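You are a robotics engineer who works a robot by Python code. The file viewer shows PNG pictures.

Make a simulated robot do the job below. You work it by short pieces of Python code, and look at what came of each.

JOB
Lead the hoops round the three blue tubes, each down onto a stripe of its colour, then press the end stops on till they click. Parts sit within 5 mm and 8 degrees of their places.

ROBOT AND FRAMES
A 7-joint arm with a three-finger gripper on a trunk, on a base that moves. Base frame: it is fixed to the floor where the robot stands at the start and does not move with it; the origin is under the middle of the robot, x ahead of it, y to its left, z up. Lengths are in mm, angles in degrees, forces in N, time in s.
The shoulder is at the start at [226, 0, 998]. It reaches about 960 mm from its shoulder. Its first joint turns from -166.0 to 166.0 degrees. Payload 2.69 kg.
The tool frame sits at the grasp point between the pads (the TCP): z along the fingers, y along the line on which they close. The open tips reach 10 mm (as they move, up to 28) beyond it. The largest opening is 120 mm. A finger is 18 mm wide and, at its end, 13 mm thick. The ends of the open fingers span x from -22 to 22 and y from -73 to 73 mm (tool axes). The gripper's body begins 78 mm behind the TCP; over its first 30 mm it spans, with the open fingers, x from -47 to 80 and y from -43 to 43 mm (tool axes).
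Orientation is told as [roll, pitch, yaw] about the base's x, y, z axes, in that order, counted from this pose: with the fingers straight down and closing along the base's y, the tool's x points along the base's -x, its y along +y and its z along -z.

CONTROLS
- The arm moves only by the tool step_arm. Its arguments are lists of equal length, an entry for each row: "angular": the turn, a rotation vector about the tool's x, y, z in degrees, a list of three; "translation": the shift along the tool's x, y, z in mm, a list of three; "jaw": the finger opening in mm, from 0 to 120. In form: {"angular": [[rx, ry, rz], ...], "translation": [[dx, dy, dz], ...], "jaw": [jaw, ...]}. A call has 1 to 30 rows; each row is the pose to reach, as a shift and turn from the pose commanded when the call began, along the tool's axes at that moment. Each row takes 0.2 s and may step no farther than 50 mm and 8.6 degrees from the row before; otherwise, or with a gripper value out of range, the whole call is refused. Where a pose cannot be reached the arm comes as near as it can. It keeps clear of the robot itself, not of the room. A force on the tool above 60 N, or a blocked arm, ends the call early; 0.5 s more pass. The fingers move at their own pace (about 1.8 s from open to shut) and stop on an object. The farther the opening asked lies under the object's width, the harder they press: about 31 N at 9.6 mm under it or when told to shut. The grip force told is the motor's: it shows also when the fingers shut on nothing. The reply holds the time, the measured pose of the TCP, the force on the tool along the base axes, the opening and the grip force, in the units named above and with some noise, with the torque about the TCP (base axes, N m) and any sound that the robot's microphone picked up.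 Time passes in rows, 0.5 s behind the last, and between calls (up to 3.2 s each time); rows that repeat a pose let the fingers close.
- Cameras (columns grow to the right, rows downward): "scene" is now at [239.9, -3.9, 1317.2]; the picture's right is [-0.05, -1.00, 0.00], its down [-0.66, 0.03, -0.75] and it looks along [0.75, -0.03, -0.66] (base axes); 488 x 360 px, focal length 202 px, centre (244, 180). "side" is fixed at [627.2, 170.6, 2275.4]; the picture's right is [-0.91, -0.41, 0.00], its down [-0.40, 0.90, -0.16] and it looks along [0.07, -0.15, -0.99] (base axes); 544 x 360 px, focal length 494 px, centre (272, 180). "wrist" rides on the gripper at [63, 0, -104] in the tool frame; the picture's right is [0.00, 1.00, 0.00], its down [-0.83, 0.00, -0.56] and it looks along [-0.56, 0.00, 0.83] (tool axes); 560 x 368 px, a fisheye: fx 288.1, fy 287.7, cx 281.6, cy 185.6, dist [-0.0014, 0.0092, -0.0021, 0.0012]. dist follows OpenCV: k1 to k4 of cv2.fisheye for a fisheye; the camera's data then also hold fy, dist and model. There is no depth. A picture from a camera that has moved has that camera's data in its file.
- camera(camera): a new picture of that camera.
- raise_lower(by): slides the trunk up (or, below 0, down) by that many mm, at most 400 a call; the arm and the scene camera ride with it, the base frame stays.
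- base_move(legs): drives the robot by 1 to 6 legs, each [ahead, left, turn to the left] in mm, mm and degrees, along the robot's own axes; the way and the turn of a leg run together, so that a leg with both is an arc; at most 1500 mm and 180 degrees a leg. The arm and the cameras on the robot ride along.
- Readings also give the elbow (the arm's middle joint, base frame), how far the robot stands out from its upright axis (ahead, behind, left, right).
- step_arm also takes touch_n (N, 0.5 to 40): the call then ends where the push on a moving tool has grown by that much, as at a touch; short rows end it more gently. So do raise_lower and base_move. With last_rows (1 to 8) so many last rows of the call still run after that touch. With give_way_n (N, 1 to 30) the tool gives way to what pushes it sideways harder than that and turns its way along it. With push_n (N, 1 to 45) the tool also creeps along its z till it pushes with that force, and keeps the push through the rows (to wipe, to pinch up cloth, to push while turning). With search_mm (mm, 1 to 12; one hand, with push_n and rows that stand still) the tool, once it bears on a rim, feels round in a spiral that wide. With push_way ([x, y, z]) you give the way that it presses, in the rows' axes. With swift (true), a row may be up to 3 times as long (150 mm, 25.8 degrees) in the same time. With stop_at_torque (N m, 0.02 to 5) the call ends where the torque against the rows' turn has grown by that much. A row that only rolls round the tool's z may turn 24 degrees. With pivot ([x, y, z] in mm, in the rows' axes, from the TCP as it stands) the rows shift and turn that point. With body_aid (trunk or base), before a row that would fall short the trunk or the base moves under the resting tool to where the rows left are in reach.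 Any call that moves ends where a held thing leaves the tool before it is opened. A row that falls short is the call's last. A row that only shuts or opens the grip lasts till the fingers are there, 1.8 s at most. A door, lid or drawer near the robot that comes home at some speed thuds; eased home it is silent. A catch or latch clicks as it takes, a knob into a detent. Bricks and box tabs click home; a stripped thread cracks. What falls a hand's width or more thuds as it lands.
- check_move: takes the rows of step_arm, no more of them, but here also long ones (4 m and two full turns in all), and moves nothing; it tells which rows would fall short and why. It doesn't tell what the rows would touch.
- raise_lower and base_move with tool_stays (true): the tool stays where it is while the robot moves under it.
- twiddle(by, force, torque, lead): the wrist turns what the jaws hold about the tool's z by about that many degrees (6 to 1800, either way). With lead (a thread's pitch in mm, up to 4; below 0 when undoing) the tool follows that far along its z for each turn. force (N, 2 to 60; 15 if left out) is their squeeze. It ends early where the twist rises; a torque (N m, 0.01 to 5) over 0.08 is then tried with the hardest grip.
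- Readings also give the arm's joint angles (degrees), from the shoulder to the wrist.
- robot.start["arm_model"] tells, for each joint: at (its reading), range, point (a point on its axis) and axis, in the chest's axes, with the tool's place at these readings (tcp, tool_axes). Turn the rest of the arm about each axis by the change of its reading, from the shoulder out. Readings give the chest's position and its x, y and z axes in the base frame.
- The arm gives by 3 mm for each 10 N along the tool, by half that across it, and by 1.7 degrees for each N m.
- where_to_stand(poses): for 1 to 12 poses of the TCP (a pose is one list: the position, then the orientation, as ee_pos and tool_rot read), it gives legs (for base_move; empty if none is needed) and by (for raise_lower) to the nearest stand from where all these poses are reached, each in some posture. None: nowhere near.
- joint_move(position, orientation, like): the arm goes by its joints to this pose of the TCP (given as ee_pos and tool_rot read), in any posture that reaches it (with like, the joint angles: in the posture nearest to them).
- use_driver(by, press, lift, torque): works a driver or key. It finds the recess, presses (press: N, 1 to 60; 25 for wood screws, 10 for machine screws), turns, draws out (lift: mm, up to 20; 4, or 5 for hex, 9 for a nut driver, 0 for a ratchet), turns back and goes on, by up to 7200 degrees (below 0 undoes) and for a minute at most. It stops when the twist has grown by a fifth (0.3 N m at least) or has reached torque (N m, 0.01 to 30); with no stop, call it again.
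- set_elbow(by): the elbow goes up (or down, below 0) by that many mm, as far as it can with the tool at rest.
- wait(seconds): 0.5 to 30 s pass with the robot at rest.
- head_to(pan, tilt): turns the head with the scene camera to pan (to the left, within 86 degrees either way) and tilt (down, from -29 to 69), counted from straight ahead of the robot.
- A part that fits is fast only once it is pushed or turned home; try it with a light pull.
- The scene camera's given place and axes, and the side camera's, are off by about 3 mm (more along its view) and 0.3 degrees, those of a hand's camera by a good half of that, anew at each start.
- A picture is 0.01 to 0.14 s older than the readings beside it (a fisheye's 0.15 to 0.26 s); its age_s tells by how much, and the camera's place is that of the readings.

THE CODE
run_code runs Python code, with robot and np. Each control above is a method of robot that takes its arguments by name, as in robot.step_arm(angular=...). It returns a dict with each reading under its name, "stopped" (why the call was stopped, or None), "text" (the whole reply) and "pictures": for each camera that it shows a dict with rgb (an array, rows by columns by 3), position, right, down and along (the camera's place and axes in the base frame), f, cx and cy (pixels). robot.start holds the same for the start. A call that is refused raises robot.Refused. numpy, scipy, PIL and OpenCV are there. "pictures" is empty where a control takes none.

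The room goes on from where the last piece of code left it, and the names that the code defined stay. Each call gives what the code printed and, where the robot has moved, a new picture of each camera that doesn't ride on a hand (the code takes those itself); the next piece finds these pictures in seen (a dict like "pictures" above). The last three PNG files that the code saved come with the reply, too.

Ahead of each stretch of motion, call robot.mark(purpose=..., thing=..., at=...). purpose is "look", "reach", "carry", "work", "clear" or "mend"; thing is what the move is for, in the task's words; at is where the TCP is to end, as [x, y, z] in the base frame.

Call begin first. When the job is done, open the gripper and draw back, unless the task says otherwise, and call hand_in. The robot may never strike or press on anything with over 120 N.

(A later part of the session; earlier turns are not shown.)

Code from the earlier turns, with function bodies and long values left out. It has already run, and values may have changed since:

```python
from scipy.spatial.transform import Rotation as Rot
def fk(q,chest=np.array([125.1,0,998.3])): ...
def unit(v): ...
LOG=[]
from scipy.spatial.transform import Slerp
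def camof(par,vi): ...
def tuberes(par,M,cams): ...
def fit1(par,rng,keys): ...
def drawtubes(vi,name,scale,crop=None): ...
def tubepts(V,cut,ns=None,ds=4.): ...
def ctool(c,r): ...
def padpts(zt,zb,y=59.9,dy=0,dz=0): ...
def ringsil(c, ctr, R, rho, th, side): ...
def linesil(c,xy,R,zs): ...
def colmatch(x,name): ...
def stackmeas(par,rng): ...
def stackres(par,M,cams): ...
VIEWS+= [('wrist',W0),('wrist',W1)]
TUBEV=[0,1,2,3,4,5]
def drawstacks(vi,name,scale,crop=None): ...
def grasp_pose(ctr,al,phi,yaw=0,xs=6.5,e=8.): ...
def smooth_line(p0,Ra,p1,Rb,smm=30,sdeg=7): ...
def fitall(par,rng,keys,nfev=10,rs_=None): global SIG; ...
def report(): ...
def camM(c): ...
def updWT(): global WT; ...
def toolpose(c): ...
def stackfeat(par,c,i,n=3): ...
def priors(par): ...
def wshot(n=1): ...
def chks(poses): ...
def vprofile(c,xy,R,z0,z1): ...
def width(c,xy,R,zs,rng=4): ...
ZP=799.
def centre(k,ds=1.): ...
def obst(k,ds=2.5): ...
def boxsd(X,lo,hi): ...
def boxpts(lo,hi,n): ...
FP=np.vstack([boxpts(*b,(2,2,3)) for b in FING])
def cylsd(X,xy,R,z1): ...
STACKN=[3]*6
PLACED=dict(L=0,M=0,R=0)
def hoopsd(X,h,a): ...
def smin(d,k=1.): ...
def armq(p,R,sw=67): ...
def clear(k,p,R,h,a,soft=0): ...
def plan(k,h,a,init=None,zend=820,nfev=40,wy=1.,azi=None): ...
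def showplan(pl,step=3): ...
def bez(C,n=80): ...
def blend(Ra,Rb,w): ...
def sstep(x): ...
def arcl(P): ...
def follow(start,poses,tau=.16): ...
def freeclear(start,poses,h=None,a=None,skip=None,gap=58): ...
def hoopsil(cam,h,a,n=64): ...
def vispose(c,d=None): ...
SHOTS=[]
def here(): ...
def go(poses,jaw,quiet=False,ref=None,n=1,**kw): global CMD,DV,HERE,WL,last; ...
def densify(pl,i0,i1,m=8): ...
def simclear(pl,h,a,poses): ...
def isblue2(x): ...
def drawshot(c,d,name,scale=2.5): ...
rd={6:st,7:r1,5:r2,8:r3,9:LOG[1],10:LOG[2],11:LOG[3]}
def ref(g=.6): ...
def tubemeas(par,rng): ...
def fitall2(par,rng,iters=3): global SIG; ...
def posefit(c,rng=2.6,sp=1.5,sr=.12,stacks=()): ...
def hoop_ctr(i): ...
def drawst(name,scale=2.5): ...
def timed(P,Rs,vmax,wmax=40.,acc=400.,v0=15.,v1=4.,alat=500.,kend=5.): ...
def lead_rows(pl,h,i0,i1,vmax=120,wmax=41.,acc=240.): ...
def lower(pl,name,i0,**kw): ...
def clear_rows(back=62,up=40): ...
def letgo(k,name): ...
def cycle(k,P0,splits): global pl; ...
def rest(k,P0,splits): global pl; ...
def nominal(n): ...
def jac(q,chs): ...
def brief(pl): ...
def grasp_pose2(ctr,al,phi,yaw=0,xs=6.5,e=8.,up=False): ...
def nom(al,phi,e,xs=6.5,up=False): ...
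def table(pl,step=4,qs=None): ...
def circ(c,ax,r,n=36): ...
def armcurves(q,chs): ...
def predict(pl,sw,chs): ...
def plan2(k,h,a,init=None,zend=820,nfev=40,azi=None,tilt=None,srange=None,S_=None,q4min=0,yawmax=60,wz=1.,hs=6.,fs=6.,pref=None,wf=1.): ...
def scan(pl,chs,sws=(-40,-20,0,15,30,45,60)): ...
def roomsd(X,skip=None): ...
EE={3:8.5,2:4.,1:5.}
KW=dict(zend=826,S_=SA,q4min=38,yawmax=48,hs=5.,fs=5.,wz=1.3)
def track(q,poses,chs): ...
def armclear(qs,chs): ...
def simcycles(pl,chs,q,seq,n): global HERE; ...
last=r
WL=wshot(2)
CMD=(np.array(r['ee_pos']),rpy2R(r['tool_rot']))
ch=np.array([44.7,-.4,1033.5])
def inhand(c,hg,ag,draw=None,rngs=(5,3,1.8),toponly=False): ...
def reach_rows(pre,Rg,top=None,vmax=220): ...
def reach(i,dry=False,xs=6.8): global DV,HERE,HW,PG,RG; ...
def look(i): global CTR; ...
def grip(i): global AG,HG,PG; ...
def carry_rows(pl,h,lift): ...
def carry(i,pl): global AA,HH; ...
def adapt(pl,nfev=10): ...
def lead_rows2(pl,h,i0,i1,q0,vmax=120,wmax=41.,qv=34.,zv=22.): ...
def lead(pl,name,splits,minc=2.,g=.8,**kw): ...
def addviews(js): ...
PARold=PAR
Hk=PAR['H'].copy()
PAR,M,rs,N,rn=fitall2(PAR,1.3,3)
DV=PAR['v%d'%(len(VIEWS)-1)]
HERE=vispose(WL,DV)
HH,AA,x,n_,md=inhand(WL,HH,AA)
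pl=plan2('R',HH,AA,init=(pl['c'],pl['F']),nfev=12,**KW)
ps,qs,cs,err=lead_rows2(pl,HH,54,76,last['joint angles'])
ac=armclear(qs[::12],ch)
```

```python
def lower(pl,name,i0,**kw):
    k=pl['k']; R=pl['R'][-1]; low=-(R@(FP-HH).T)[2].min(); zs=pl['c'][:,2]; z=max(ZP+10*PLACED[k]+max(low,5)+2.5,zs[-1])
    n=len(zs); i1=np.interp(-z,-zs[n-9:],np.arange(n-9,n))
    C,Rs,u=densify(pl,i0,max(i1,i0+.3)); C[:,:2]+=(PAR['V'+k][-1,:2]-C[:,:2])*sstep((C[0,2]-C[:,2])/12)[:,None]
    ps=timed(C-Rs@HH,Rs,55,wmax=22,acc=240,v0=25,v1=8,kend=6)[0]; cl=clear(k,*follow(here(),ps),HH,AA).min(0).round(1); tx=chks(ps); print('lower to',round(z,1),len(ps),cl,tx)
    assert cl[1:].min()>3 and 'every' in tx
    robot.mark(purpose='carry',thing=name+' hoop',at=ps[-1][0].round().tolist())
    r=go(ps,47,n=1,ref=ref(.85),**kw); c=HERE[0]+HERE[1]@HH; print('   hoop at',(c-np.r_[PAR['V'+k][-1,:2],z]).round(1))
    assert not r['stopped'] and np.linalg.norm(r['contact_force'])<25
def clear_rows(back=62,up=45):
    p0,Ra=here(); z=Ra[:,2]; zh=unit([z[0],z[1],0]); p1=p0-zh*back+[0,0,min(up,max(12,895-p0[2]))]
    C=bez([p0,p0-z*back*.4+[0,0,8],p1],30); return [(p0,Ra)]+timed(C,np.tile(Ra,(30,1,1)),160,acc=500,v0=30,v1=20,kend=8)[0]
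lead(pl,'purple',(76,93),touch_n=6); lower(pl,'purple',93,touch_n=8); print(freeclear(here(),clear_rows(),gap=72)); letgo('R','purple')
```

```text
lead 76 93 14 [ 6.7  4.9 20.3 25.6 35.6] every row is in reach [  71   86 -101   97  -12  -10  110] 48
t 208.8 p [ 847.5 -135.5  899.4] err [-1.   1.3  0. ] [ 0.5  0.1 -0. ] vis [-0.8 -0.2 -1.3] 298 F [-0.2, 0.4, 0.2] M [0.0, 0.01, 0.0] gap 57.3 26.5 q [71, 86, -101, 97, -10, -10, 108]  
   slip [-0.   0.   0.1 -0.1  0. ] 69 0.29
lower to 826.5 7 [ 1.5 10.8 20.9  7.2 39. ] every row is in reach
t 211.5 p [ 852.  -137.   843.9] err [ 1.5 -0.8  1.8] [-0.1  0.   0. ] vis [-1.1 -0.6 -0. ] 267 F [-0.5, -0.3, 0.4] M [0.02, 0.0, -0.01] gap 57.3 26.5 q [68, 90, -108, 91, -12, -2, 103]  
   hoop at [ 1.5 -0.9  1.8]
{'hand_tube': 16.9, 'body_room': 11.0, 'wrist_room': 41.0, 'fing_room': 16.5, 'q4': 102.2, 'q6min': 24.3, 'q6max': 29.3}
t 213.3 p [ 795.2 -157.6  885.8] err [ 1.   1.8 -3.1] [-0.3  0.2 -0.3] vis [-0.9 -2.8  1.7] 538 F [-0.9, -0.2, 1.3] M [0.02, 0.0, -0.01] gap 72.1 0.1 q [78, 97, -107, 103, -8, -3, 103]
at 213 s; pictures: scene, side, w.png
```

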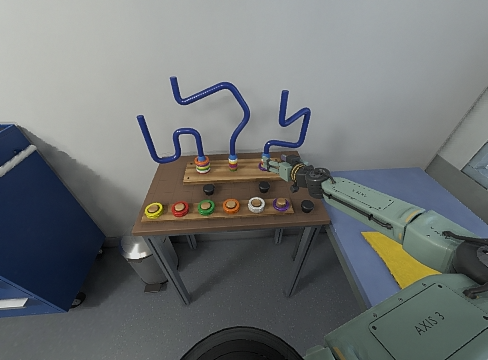

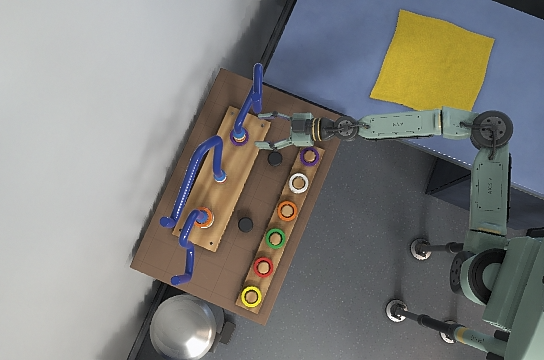

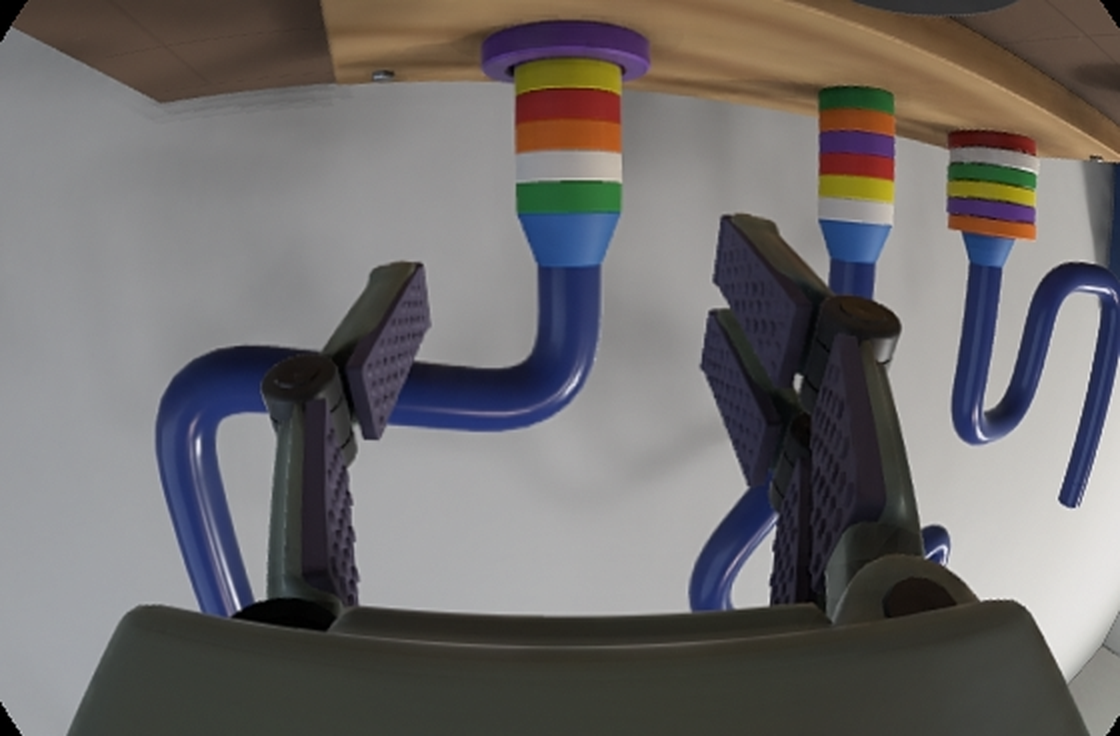

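```python
PR=pl; EE[2]=4.5
reach(0); grip(0); carry(0,PR)
pl=adapt(PR); q=last['joint angles']; sp_=(0,30,57,93)
for i0,i1 in zip(sp_[:-1],sp_[1:]):
    ps,qs,cs,err=lead_rows2(pl,HH,i0,i1,q); q=qs[-1]; print(i0,i1,len(ps),cs.round(1),q.round())
```

```text
yellow 905 17 {'hand_tube': 33.5, 'body_room': 22.4, 'wrist_room': 86.5, 'fing_room': 6.8, 'q4': 137.5, 'q6min': 29.4, 'q6max': 94.4} every row is in reach [  20.   78. -112.  126.  -11. -100.  106.] 138.0 107.0
t 216.9 p [616.9 287.7 833.9] err [-3.6  0.3  3.1] [0.3 0.  0.3] vis [1.  0.6 1. ] 742 F [0.2, 0.0, 0.5] M [0.0, 0.03, -0.01] gap 72.1 0.0 q [19, 81, -113, 127, -9, -100, 109]  
  hoop off model [0.3 0.4 0.1] 41 0.16 picture minus readings [-0.2  0.5  1. ]
t 218.8 p [621.6 288.5 819.1] err [ 0.9  0.3 -0.9] [-0.2  0.  -0.2] vis [ 0.  -0.5 -0.2] 663 F [0.3, 0.1, 1.1] M [-0.06, 0.0, -0.01] gap 58.0 29.3 q [19, 80, -114, 125, -10, -100, 109]  
  in hand [ 8.7 -0.1 21.1] wanted [ 9.  -0.  22.5] 38 0.21
21 {'hand_tube': 16.4, 'body_room': 25.6, 'wrist_room': 108.4, 'fing_room': 2.8, 'hoop_tube': 6.6, 'q4': 137.7, 'q6min': 43.5, 'q6max': 95.0} every row is in reach [ 82. 118. -86. 102.  63. -13.  60.] 138.0
t 223.3 p [ 802.8 -168.9 1166.8] err [ 0.3 -0.3 -0.2] [-0.1 -0.3 -0.1] vis [-0.2 -1.5 -0.4] 218 F [0.0, -0.2, -0.4] M [0.0, -0.01, 0.02] gap 58.0 29.2 q [80, 107, -78, 102, 67, -22, 47]  
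  in hand [ 8.3 -0.3 22.2] [-0.4  0.   1.2 -0.1  0.1] 73 0.21 axis off plan 0.7
0 30 23 [ 2.3  3.9 29.7 98.7 75.8] [ 79. 110. -99.  95. -30.   1.  36.]
30 57 29 [ 3.7  3.2 34.3 70.  81.5] [ 64.  84. -99.  49.  14.  54.  85.]
57 93 29 [ 2.6  3.  17.9 25.5 12.3] [ 71.  81. -97.  96.  13. -10.  80.]
at 223 s; pictures: scene, side, pre.png, h.png
```

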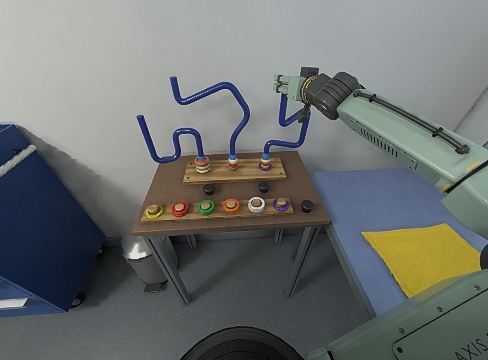

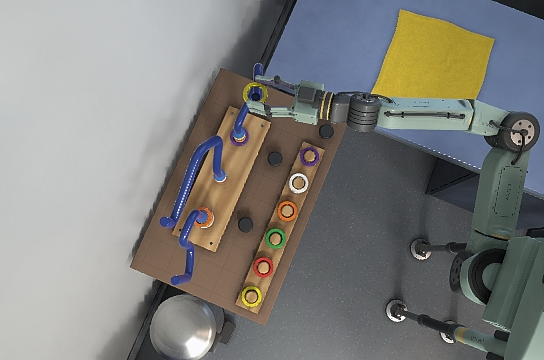

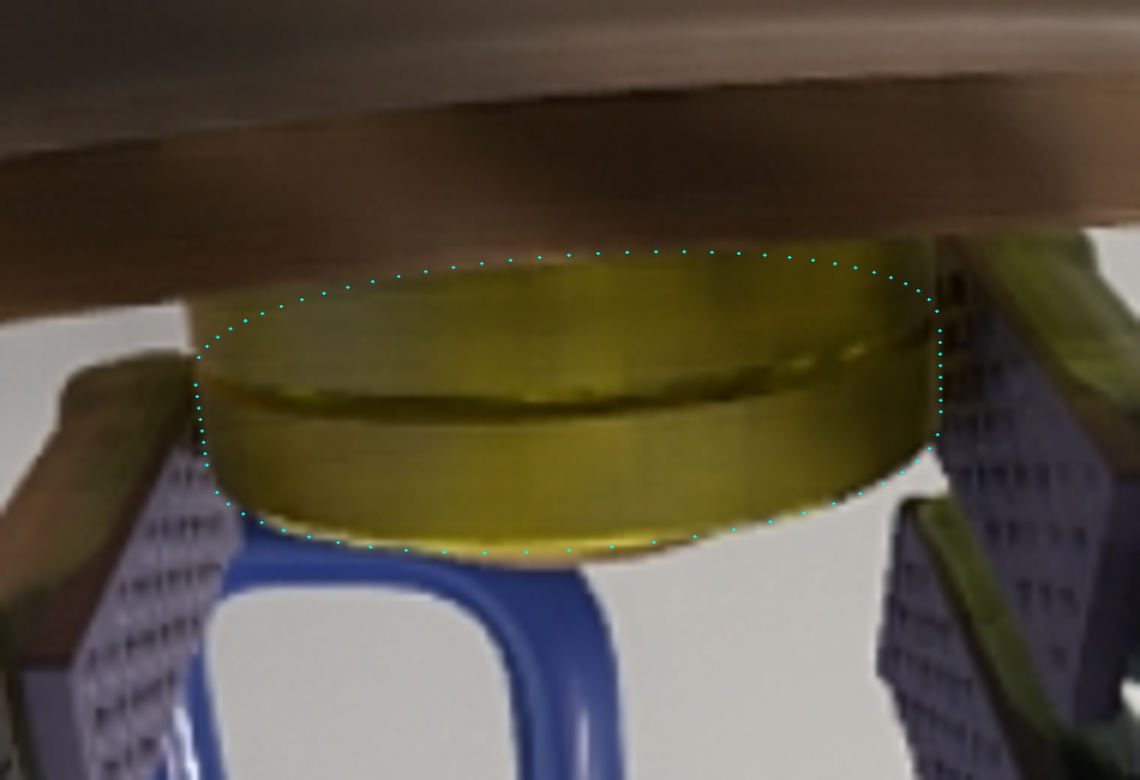

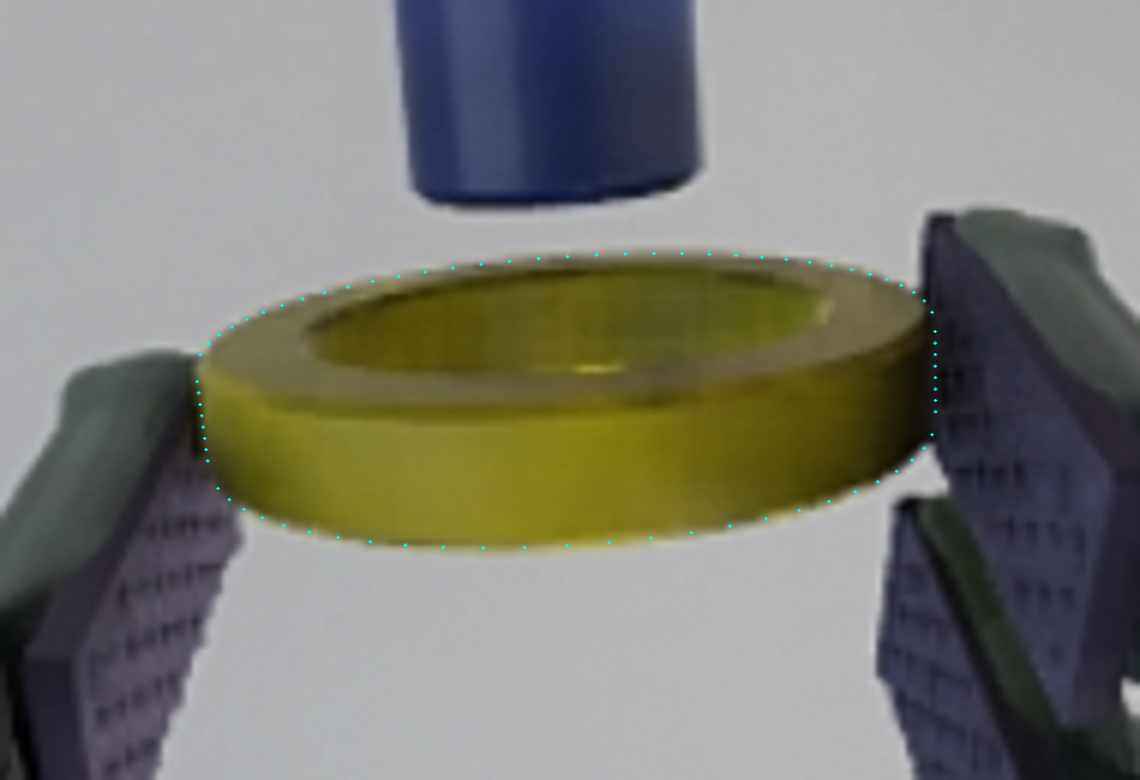

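```python
def lead_rows2(pl,h,i0,i1,q0,vmax=120,wmax=41.,qv=34.,zv=22.,dec=90.):
    m=6; C,Rs,u=densify(pl,i0,i1,m); P=C-Rs@h; Rr=Rot.from_matrix(Rs)
    qs=track(q0,list(zip(P,Rs)),ch); err=track.err
    dp=np.linalg.norm(np.diff(P,axis=0),axis=1); dc=np.linalg.norm(np.diff(C,axis=0),axis=1); da=np.degrees((Rr[1:]*Rr[:-1].inv()).magnitude()); dq=np.abs(np.diff(qs,axis=0))
    dz=np.linalg.norm(np.diff(Rs[:,:,2],axis=0),axis=1)*57.3
    cl=clear(pl['k'],P[1::3],Rs[1::3],h,pl['a'])[:,:2].min(1); cl=np.interp(np.arange(len(dc)),np.arange(len(cl))*3,cl); fac=np.interp(cl,[5,7.5],[1,1.35])
    dt=np.max([dp/vmax,da/wmax,dq[:,:4].max(1)/qv/fac,dq[:,4:].max(1)/60,dz/zv/fac],0)
    s=np.cumsum(dc); dt=np.maximum(dt,dc/(4+5*(s[-1]-s+dc/2)))
    dt=np.maximum(dt,dc/np.interp(cl,[3,4.5,6,8],[16,28,60,130]))
    v=np.maximum(dc,1e-3)/dt; vraw=v.copy(); acc=200.; v[0]=min(v[0],30)
    for i in range(1,len(v)): v[i]=min(v[i],np.sqrt(v[i-1]**2+2*acc*dc[i]))
    for i in range(len(v)-2,-1,-1):
        d_=acc if s[-1]-s[i]<30 else min(acc,max(dec*.4,2.2*v[i+1]))
        v[i]=min(v[i],np.sqrt(v[i+1]**2+2*d_*dc[i]))
    t=np.r_[0,np.cumsum(np.maximum(dc,1e-3)/v)]; n=int(np.ceil(t[-1]/.2)); tt=np.linspace(0,t[-1],n+1)[1:]; tt[-1]=t[-1]; sl=Slerp(t,Rr)
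    ps=[(np.array([np.interp(x,t,P[:,j]) for j in range(3)]),sl(x).as_matrix()) for x in tt]
    ts=np.arange(0,n*.2+.6,.02); qc=np.stack([np.interp(ts*t[-1]/(n*.2),t,qs[:,j]) for j in range(7)],1); qf=qs[0].copy(); g=1-np.exp(-.02/.14); o=[]
    for k_,x in enumerate(qc):
        qf=qf+(x-qf)*g
        if k_%3==0: o.append(fk(qf,ch)[:2])
    lead_rows2.cl=clear(pl['k'],np.array([a for a,b in o]),np.array([b for a,b in o]),h,pl['a'])
    return ps,qs,lead_rows2.cl.min(0),err
q=last['joint angles']; sp_=(0,30,57,93)
for i0,i1 in zip(sp_[:-1],sp_[1:]):
    ps,qs,cs,err=lead_rows2(pl,HH,i0,i1,q); q=qs[-1]; print(i0,i1,len(ps),cs.round(1)); print(lead_rows2.cl[::3,0].round(1))
```

```text
0 30 24 [ 2.3  3.9 29.7 98.6 75.7]
[11.2 10.   8.9  8.8  8.6  8.4  8.   7.4  6.8  6.4  6.   5.4  4.8  4.2  3.7  3.   2.3  3.1  4.   4.6  5.2  5.7  6.5  7.4  6.9  6.8  7.2  7.4  7.6  7.6]
30 57 30 [ 3.7  3.3 34.3 70.  81.5]
[7.7 7.2 6.7 6.2 5.9 5.6 5.4 5.3 5.3 5.3 5.3 5.3 5.3 5.3 4.9 4.7 4.5 4.3 4.2 4.1 3.9 3.7 3.7 3.9 4.4 5.1 6.4 7.3 8.  8.3 8.3 7.9 7.8 7.9 7.9 8.  8. ]
57 93 29 [ 2.6  3.  17.9 25.5 12.3]
[8.  7.8 7.4 6.6 5.7 4.8 3.9 3.2 2.8 2.6 2.6 2.9 3.4 4.  5.1 6.5 7.7 8.  8.  7.8 7.7 7.7 7.5 7.2 7.  6.9 6.8 6.7 7.  7.1 7.5 7.9 8.  8.  8.1 8.1]
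at 223 s; pictures: none, as the robot has not moved
```

```python
def lead(pl,name,splits,minc=2.,g=.85,**kw):
    for i0,i1 in zip(splits[:-1],splits[1:]):
        for qv,zv in ((26,16),(30,19),(34,22),(38,25)):
            if i0>0 and qv<30: continue
            ps,qs,cl,err=lead_rows2(pl,HH,i0,i1,last['joint angles'],qv=qv,zv=zv)
            if len(ps)<=30: break
        tx=chks(ps) if len(ps)<=30 else ''; ac=armclear(qs[::6],ch).min()
        print('lead',i0,i1,len(ps),qv,cl.round(1),tx,qs[-1].round().astype(int),round(ac))
        assert len(ps)<=30 and cl.min()>minc and 'every' in tx and ac>8
        robot.mark(purpose='carry',thing=name+' hoop',at=ps[-1][0].round().tolist())
        r=go(ps,47,n=2,ref=ref(g),**kw)
        h2,a2,x,n_,md=inhand(WL,HH,AA,rngs=(3,1.8)); print('   slip',x.round(1),n_,round(md,2))
        assert not r['stopped'] and np.linalg.norm(r['contact_force'])<6 and np.abs(x[:3]).max()<2.2 and np.abs(x[3:]).max()<4
lead(pl,'yellow',(0,30,57,93)); lower(pl,'yellow',93); letgo('R','yellow')
```

```text
lead 0 30 27 26 [ 3.3  4.  30.2 97.3 75.1] every row is in reach [ 79 110 -99  95 -30   1  36] 41
t 229.0 p [ 823.4 -228.6 1050.9] err [-1.2 -0.9 -0.7] [ 0.  -0.2 -0.1] vis [ 1.1 -1.4  0.5] 253 F [0.5, -0.7, 0.5] M [-0.01, 0.0, 0.05] gap 58.0 30.1 q [79, 109, -99, 95, -28, 1, 34]  
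   slip [ 0.   0.1 -0.   0.3 -0. ] 61 0.28
lead 30 57 30 34 [ 3.7  3.3 34.3 70.  81.5] every row is in reach [  64   84 -100   49   15   54   85] 120
t 235.5 p [ 855.2 -282.6  936.5] err [ 0.5  0.1 -1.2] [-0.1  0.2  0.3] vis [ 0.1 -0.4  0.5] 600 F [-0.1, 0.0, -1.5] M [0.01, 0.02, 0.0] gap 58.0 30.1 q [64, 80, -90, 49, 2, 53, 90]  
   slip [ 0.3  0.2 -0.5 -0.2  0. ] 63 0.23
lead 57 93 30 30 [ 2.5  3.  17.9 25.5 12.3] every row is in reach [ 71  84 -98  96   2 -10  93] 24
t 241.8 p [ 851.8 -135.5  900.1] err [0.6 0.7 1.3] [ 0.6  0.2 -0.2] vis [-0.4 -0.4  0. ] 300 F [-0.2, 0.0, 0.2] M [-0.02, 0.01, 0.01] gap 58.0 29.8 q [71, 83, -98, 97, 6, -10, 89]  
   slip [-0.3 -0.2  0.8  0.4 -0.1] 71 0.25
lower to 826.5 7 [ 1.5  9.2 17.3  7.4 40.3] every row is in reach
t 243.6 p [ 852.7 -135.9  841.1] err [-0.4 -0.5 -0.1] [-0.5 -0.   0.1] vis [-0.3 -1.4 -0.2] 263 F [0.0, 0.2, 0.9] M [0.0, -0.03, 0.0] gap 58.0 29.6 q [68, 90, -108, 91, 6, -2, 86]  
   hoop at [-0.3 -0.6 -0.1]
t 245.5 p [ 795.5 -157.9  885.8] err [ 0.6  0.5 -0.2] [-0.1  0.2 -0.1] vis [-1.2  0.9  1.2] 535 F [-1.0, 0.3, -0.7] M [-0.02, 0.01, -0.02] gap 71.6 0.0 q [77, 97, -107, 102, 8, -2, 87]
at 246 s; pictures: scene, side, w.png
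```

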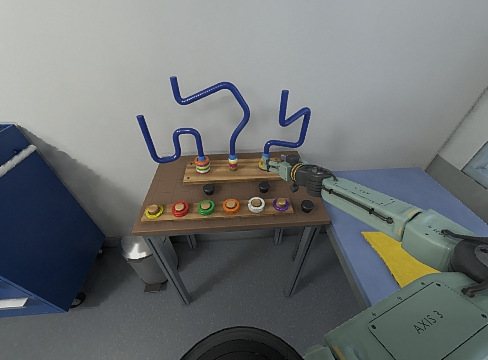

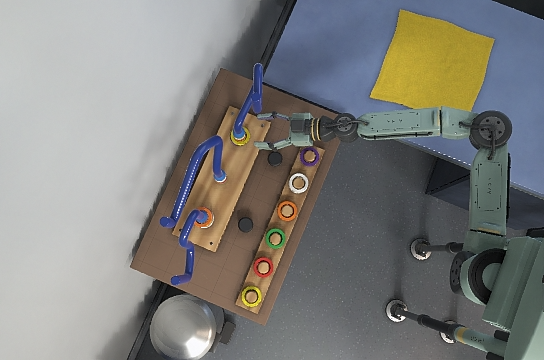

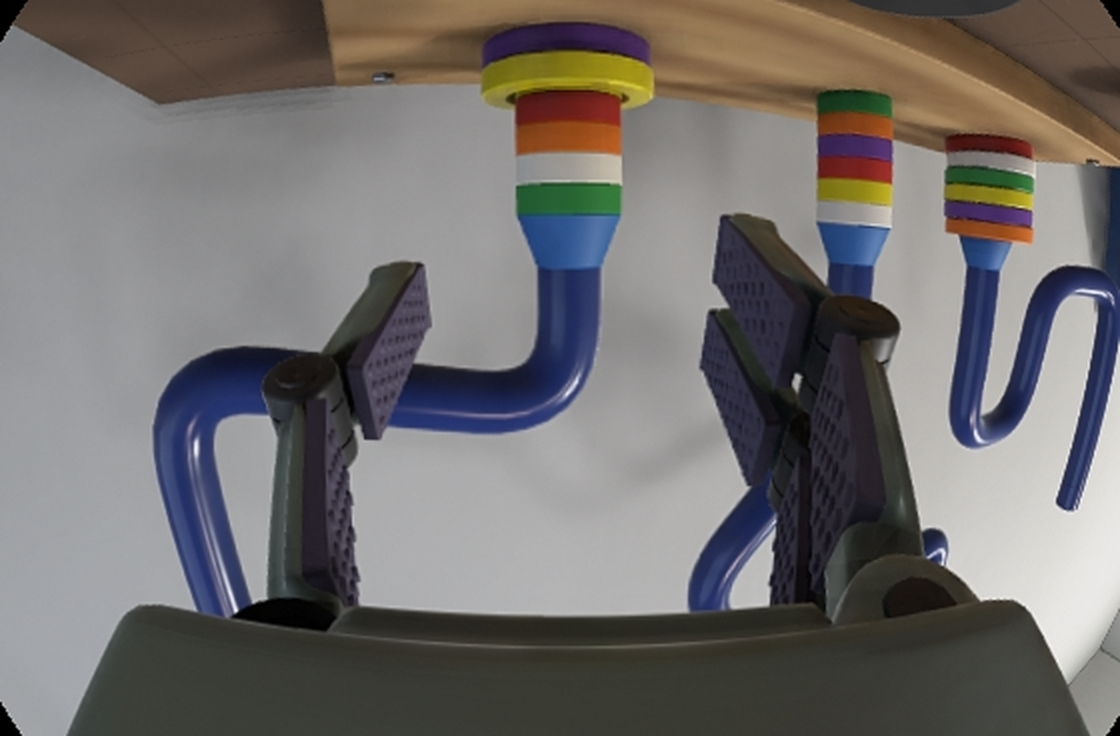

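```python
print(STACKN, PLACED)
cycle('R',PR,(0,30,57,93))
print(STACKN, PLACED)
```

```text
[1, 2, 2, 2, 2, 1] {'L': 6, 'M': 0, 'R': 2}
red 905 15 {'hand_tube': 33.2, 'body_room': 23.2, 'wrist_room': 88.4, 'fing_room': 6.9, 'q4': 139.4, 'q6min': 30.1, 'q6max': 97.7} every row is in reach [  36.   66. -111.  133.  -21. -100.   94.] 139.0 103.0
t 248.9 p [621.2 201.3 832.5] err [-1.2  1.   1.6] [ 0.2 -0.2  0.2] vis [ 1.  -0.2  0.3] 821 F [-0.6, 0.5, 0.2] M [0.01, -0.02, -0.01] gap 71.6 0.1 q [34, 70, -112, 133, -19, -101, 98]  
  hoop off model [ 1.5 -0.1  0.2] 41 0.2 picture minus readings [-0.1  0.6 -0.5]
t 250.5 p [624.3 200.6 820.8] err [0.5 0.1 0.7] [ 0.1 -0.2 -0.3] vis [ 1.3 -1.  -0.4] 774 F [0.4, -0.2, -0.1] M [0.0, -0.01, -0.02] gap 56.9 26.2 q [34, 69, -113, 132, -20, -101, 98]  
  in hand [10.8 -0.1 20.4] wanted [ 9.   0.  22.5] 39 0.41
20 {'hand_tube': 18.3, 'body_room': 29.3, 'wrist_room': 108.5, 'fing_room': 4.9, 'hoop_tube': 6.4, 'q4': 139.8, 'q6min': 43.5, 'q6max': 98.3} every row is in reach [ 78. 100. -72. 102.  69. -30.  39.] 140.0
t 254.7 p [ 803.4 -170.  1168.8] err [-0.1 -1.4 -0.2] [-0.1  0.2 -0.1] vis [ 0.4  2.2 -0.7] 213 F [-0.4, -0.5, -0.5] M [-0.02, 0.02, 0.01] gap 56.9 28.5 q [78, 98, -71, 102, 68, -31, 38]  
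  in hand [10.2 -0.2 21.6] [-0.6  0.1  1.2  0.1 -0.2] 71 0.15 axis off plan 0.2
lead 0 30 28 26 [ 3.3  3.8 30.5 92.1 65.2] every row is in reach [ 79 107 -97  94 -27   3  30] 39
t 260.8 p [ 827.3 -227.7 1050.3] err [ 2.7 -1.2 -0.5] [-0.1 -0.1  0.1] vis [ 1.1 -1.6 -2.2] 257 F [0.2, -0.2, -0.1] M [0.03, 0.04, -0.02] gap 56.9 28.6 q [79, 106, -97, 94, -27, 3, 30]  
   slip [-0.3 -0.   0.6  0.2 -0. ] 64 0.2
lead 30 57 29 38 [ 3.6  3.1 34.1 70.4 80.4] every row is in reach [  63   84 -100   49   16   54   85] 119
t 266.9 p [ 854.7 -281.7  939. ] err [-0.7  1.1 -0.2] [-0.  0.  0.] vis [-0.9 -0.8 -0. ] 589 F [0.1, -0.5, 0.5] M [0.02, 0.02, -0.02] gap 56.9 28.7 q [64, 80, -91, 50, 4, 53, 90]  
   slip [-0.2  0.   0.5  0.1 -0. ] 62 0.19
lead 57 93 30 34 [ 2.   2.6 17.6 25.9 11. ] every row is in reach [ 71  82 -97  96   5 -10  91] 23
t 273.4 p [ 851.6 -135.3  899.5] err [-0.4  1.3 -0.6] [ 0.3  0.  -0. ] vis [ 0.3 -1.6  0.1] 307 F [0.1, -0.9, 0.4] M [0.01, 0.02, 0.02] gap 56.9 28.1 q [72, 82, -97, 97, 4, -10, 91]  
   slip [-0.4 -0.1  0.9  0.2 -0.1] 67 0.23
lower to 833.8 7 [ 1.7 10.5 18.1  7.3 40.9] every row is in reach
t 275.1 p [ 853.  -135.7  850.9] err [-0.7 -0.5  1.5] [-0.1  0.2 -0.2] vis [ 0.5 -0.1  0.6] 265 F [0.0, 0.2, -0.1] M [0.01, -0.01, 0.01] gap 56.9 28.5 q [68, 88, -106, 92, 3, -3, 87]  
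   hoop at [-0.7 -0.6  1.5]
t 276.9 p [ 795.7 -158.   893.2] err [ 0.6 -0.3 -1.8] [-0.1  0.   0.2] vis [-0.6 -0.6  0.7] 556 F [-0.3, 0.6, 0.1] M [0.0, 0.03, 0.01] gap 71.8 0.0 q [78, 95, -105, 103, 6, -2, 88]  
[1, 1, 2, 2, 2, 1] {'L': 6, 'M': 0, 'R': 3}
at 277 s; pictures: scene, side, pre.png, h.png, w.png
```

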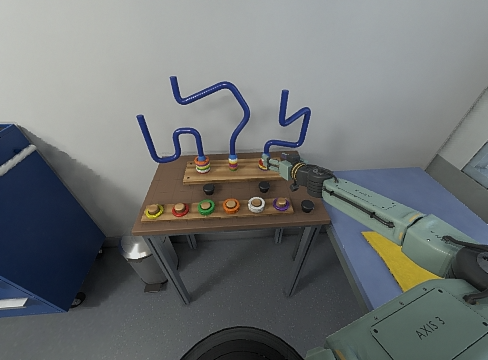

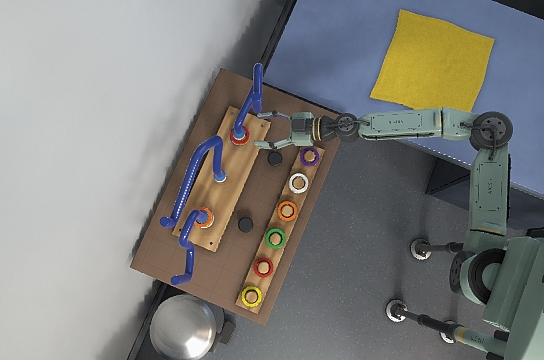

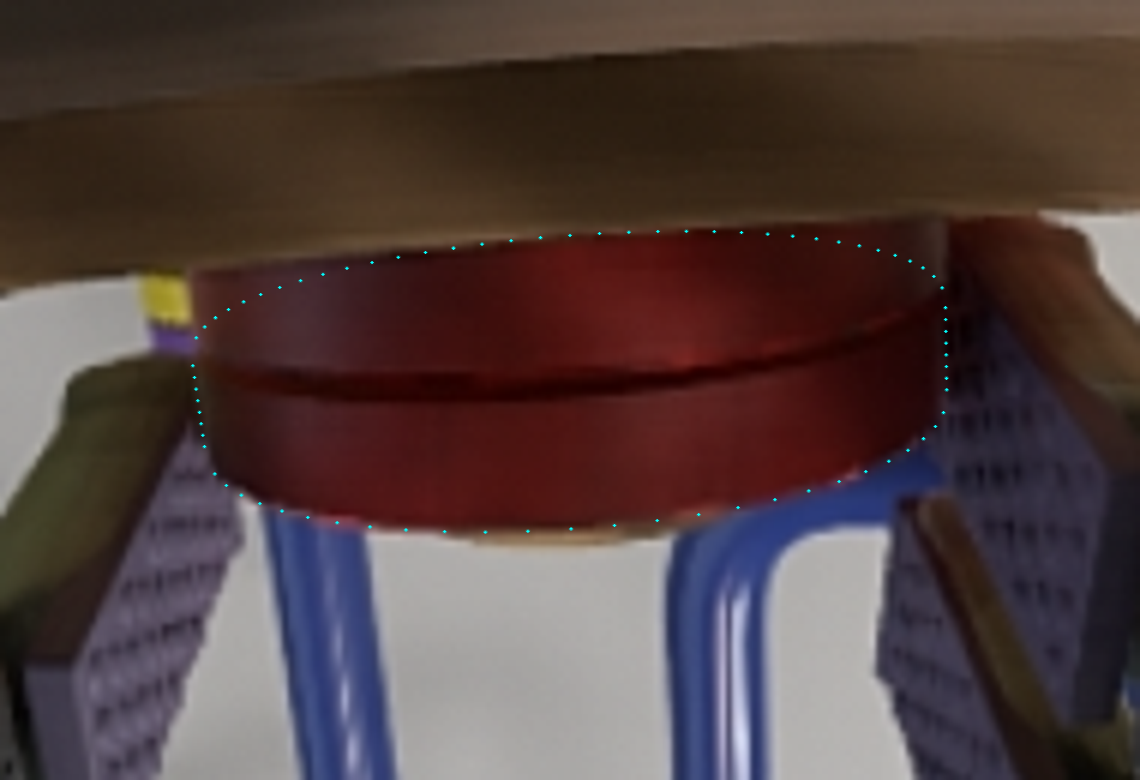

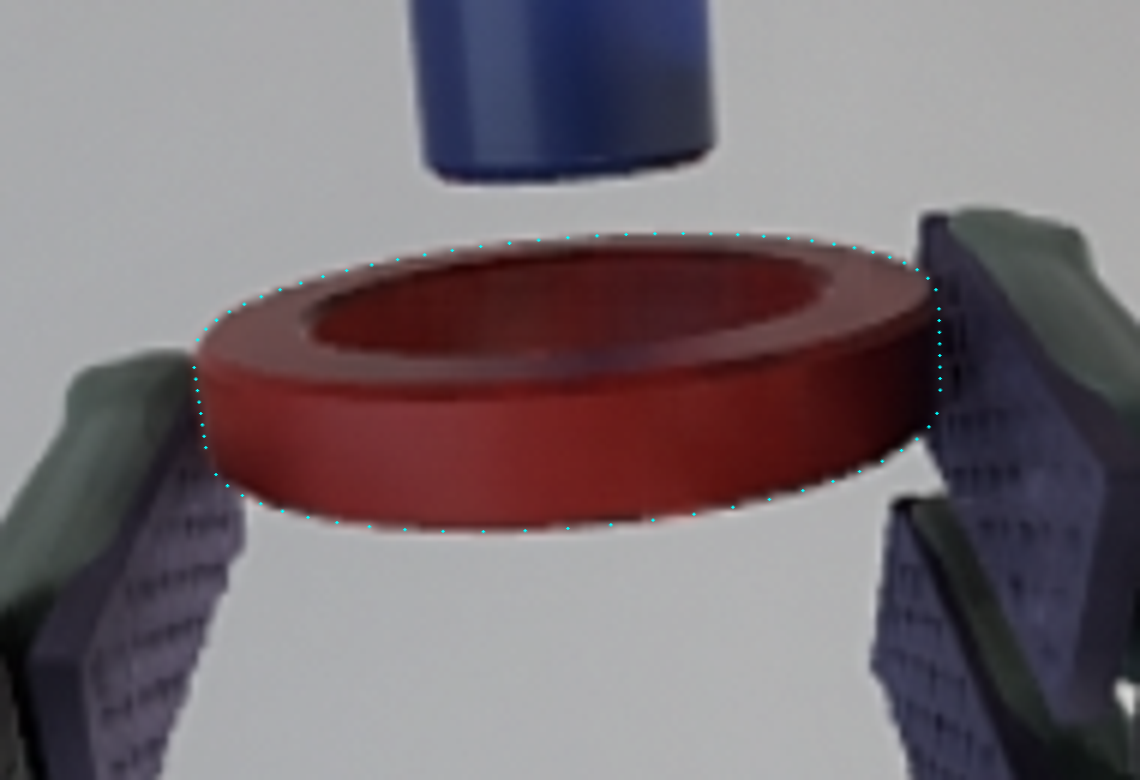

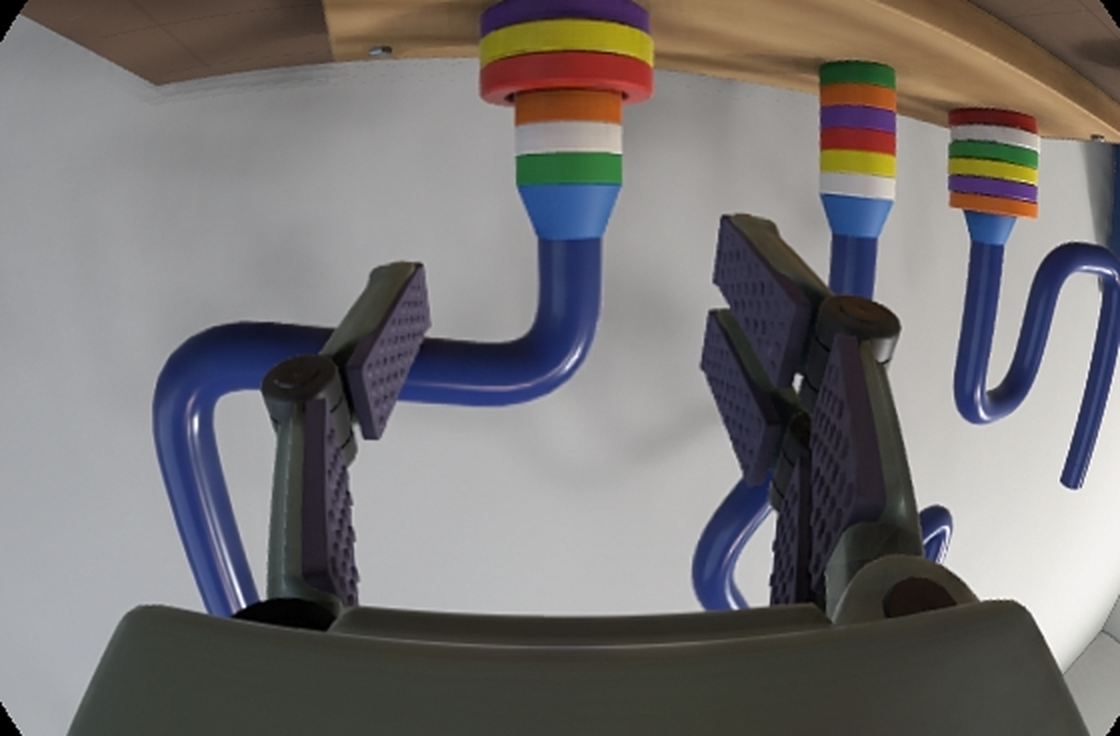

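```python
cycle('R',PR,(0,30,57,93))
print(STACKN, PLACED)
```

```text
orange 905 12 {'hand_tube': 28.2, 'body_room': 22.5, 'wrist_room': 88.1, 'fing_room': 7.1, 'q4': 144.1, 'q6min': 28.0, 'q6max': 67.3} every row is in reach [  77.   68. -119.  142.  -24.  -70.   89.] 145.0 71.0
t 279.6 p [626.4  19.6 831.3] err [-0.2 -0.3  0.5] [ 0.2 -0.1  0.2] vis [ 0.4  0.4 -0.3] 702 F [0.0, -0.1, -0.1] M [-0.01, -0.04, -0.01] gap 71.8 0.1 q [78, 68, -119, 143, -25, -70, 90]  
  hoop off model [-0.5  0.7  0.3] 42 0.14 picture minus readings [-0.4  0.  -0.2]
t 281.3 p [626.   21.9 819.2] err [-0.1  1.1 -1. ] [-0.3 -0.2 -0.3] vis [ 0.5 -0.6  0.7] 616 F [-0.2, 1.2, 0.9] M [-0.03, 0.04, 0.01] gap 57.3 27.8 q [77, 68, -121, 142, -27, -71, 91]  
  in hand [ 8.8 -0.  22.2] wanted [ 9.  -0.  22.5] 40 0.29
17 {'hand_tube': 19.5, 'body_room': 27.4, 'wrist_room': 106.2, 'fing_room': 3.0, 'hoop_tube': 4.2, 'q4': 144.7, 'q6min': 43.5, 'q6max': 69.5} every row is in reach [ 82. 117. -85. 102.  64. -13.  58.] 145.0
t 285.0 p [ 802.7 -168.5 1166.8] err [ 1.2  0.3 -0.5] [-0.2 -0.1  0. ] vis [-0.3 -0.4 -0.3] 220 F [-0.1, -0.2, -0.3] M [0.01, -0.01, 0.05] gap 57.3 27.9 q [80, 108, -79, 102, 68, -21, 47]  
  in hand [ 7.9 -0.3 23.9] [-0.8  0.   1.8  0.3  0. ] 73 0.13 axis off plan 0.4
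lead 0 30 27 26 [ 3.3  4.1 33.2 98.3 72.8] every row is in reach [ 79 107 -97  94 -33   3  36] 39
t 290.7 p [ 822.4 -229.5 1051.4] err [-0.7 -0.4 -0.3] [ 0.3 -0.2  0.1] vis [ 2.  -1.2  0.8] 284 F [-0.3, 0.2, 0.1] M [0.0, 0.0, 0.01] gap 56.7 27.5 q [80, 106, -97, 95, -31, 3, 34]  
   slip [ 0.2  0.1 -0.4 -0.2  0. ] 61 0.19
lead 30 57 28 34 [ 4.1  3.6 36.4 68.1 77.7] every row is in reach [ 64  83 -97  49  13  53  85] 117
t 296.7 p [ 854.2 -283.1  936.6] err [ 0.9  0.5 -0.3] [-0.5  0.4 -0. ] vis [ 1.5 -1.4  0.1] 600 F [0.2, 0.3, -0.1] M [0.0, 0.03, -0.02] gap 56.7 27.5 q [64, 80, -91, 49, 3, 53, 89]  
   slip [ 0.6  0.3 -1.  -0.5 -0. ] 64 0.29
lead 57 93 30 30 [ 2.5  3.  19.4 24.8 12.6] every row is in reach [ 72  83 -98  97   4 -10  91] 25
t 303.1 p [ 848.7 -136.9  899.9] err [-0.7 -0.4  1.4] [0.4 0.1 0. ] vis [0.3 1.1 1.2] 302 F [0.0, 0.6, 0.7] M [0.01, 0.02, 0.01] gap 56.7 27.6 q [72, 82, -98, 97, 5, -10, 89]  
   slip [-0.1 -0.   0.3  0.1 -0. ] 69 0.23
lower to 845.3 5 [ 1.8  9.3 19.6  7.5 46.1] every row is in reach
t 304.4 p [ 850.5 -136.   859.9] err [-0.2  0.1  0.9] [-0.2 -0.4 -0.2] vis [ 0.  -0.2  0.7] 310 F [0.0, -0.5, -0.9] M [0.03, 0.02, 0.04] gap 56.7 27.5 q [70, 87, -104, 93, 4, -4, 84]  
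   hoop at [-0.1  0.   1. ]
t 306.2 p [ 794.8 -157.3  892.7] err [ 2.4  0.2 -2.3] [-0.1  0.1 -0.1] vis [-1.  -1.8  2.8] 551 F [0.0, 0.2, 0.2] M [0.02, -0.03, -0.03] gap 71.7 0.1 q [79, 92, -104, 104, 6, -4, 85]  
[1, 1, 2, 1, 2, 1] {'L': 6, 'M': 0, 'R': 4}
at 306 s; pictures: scene, side, pre.png, h.png, w.png
```

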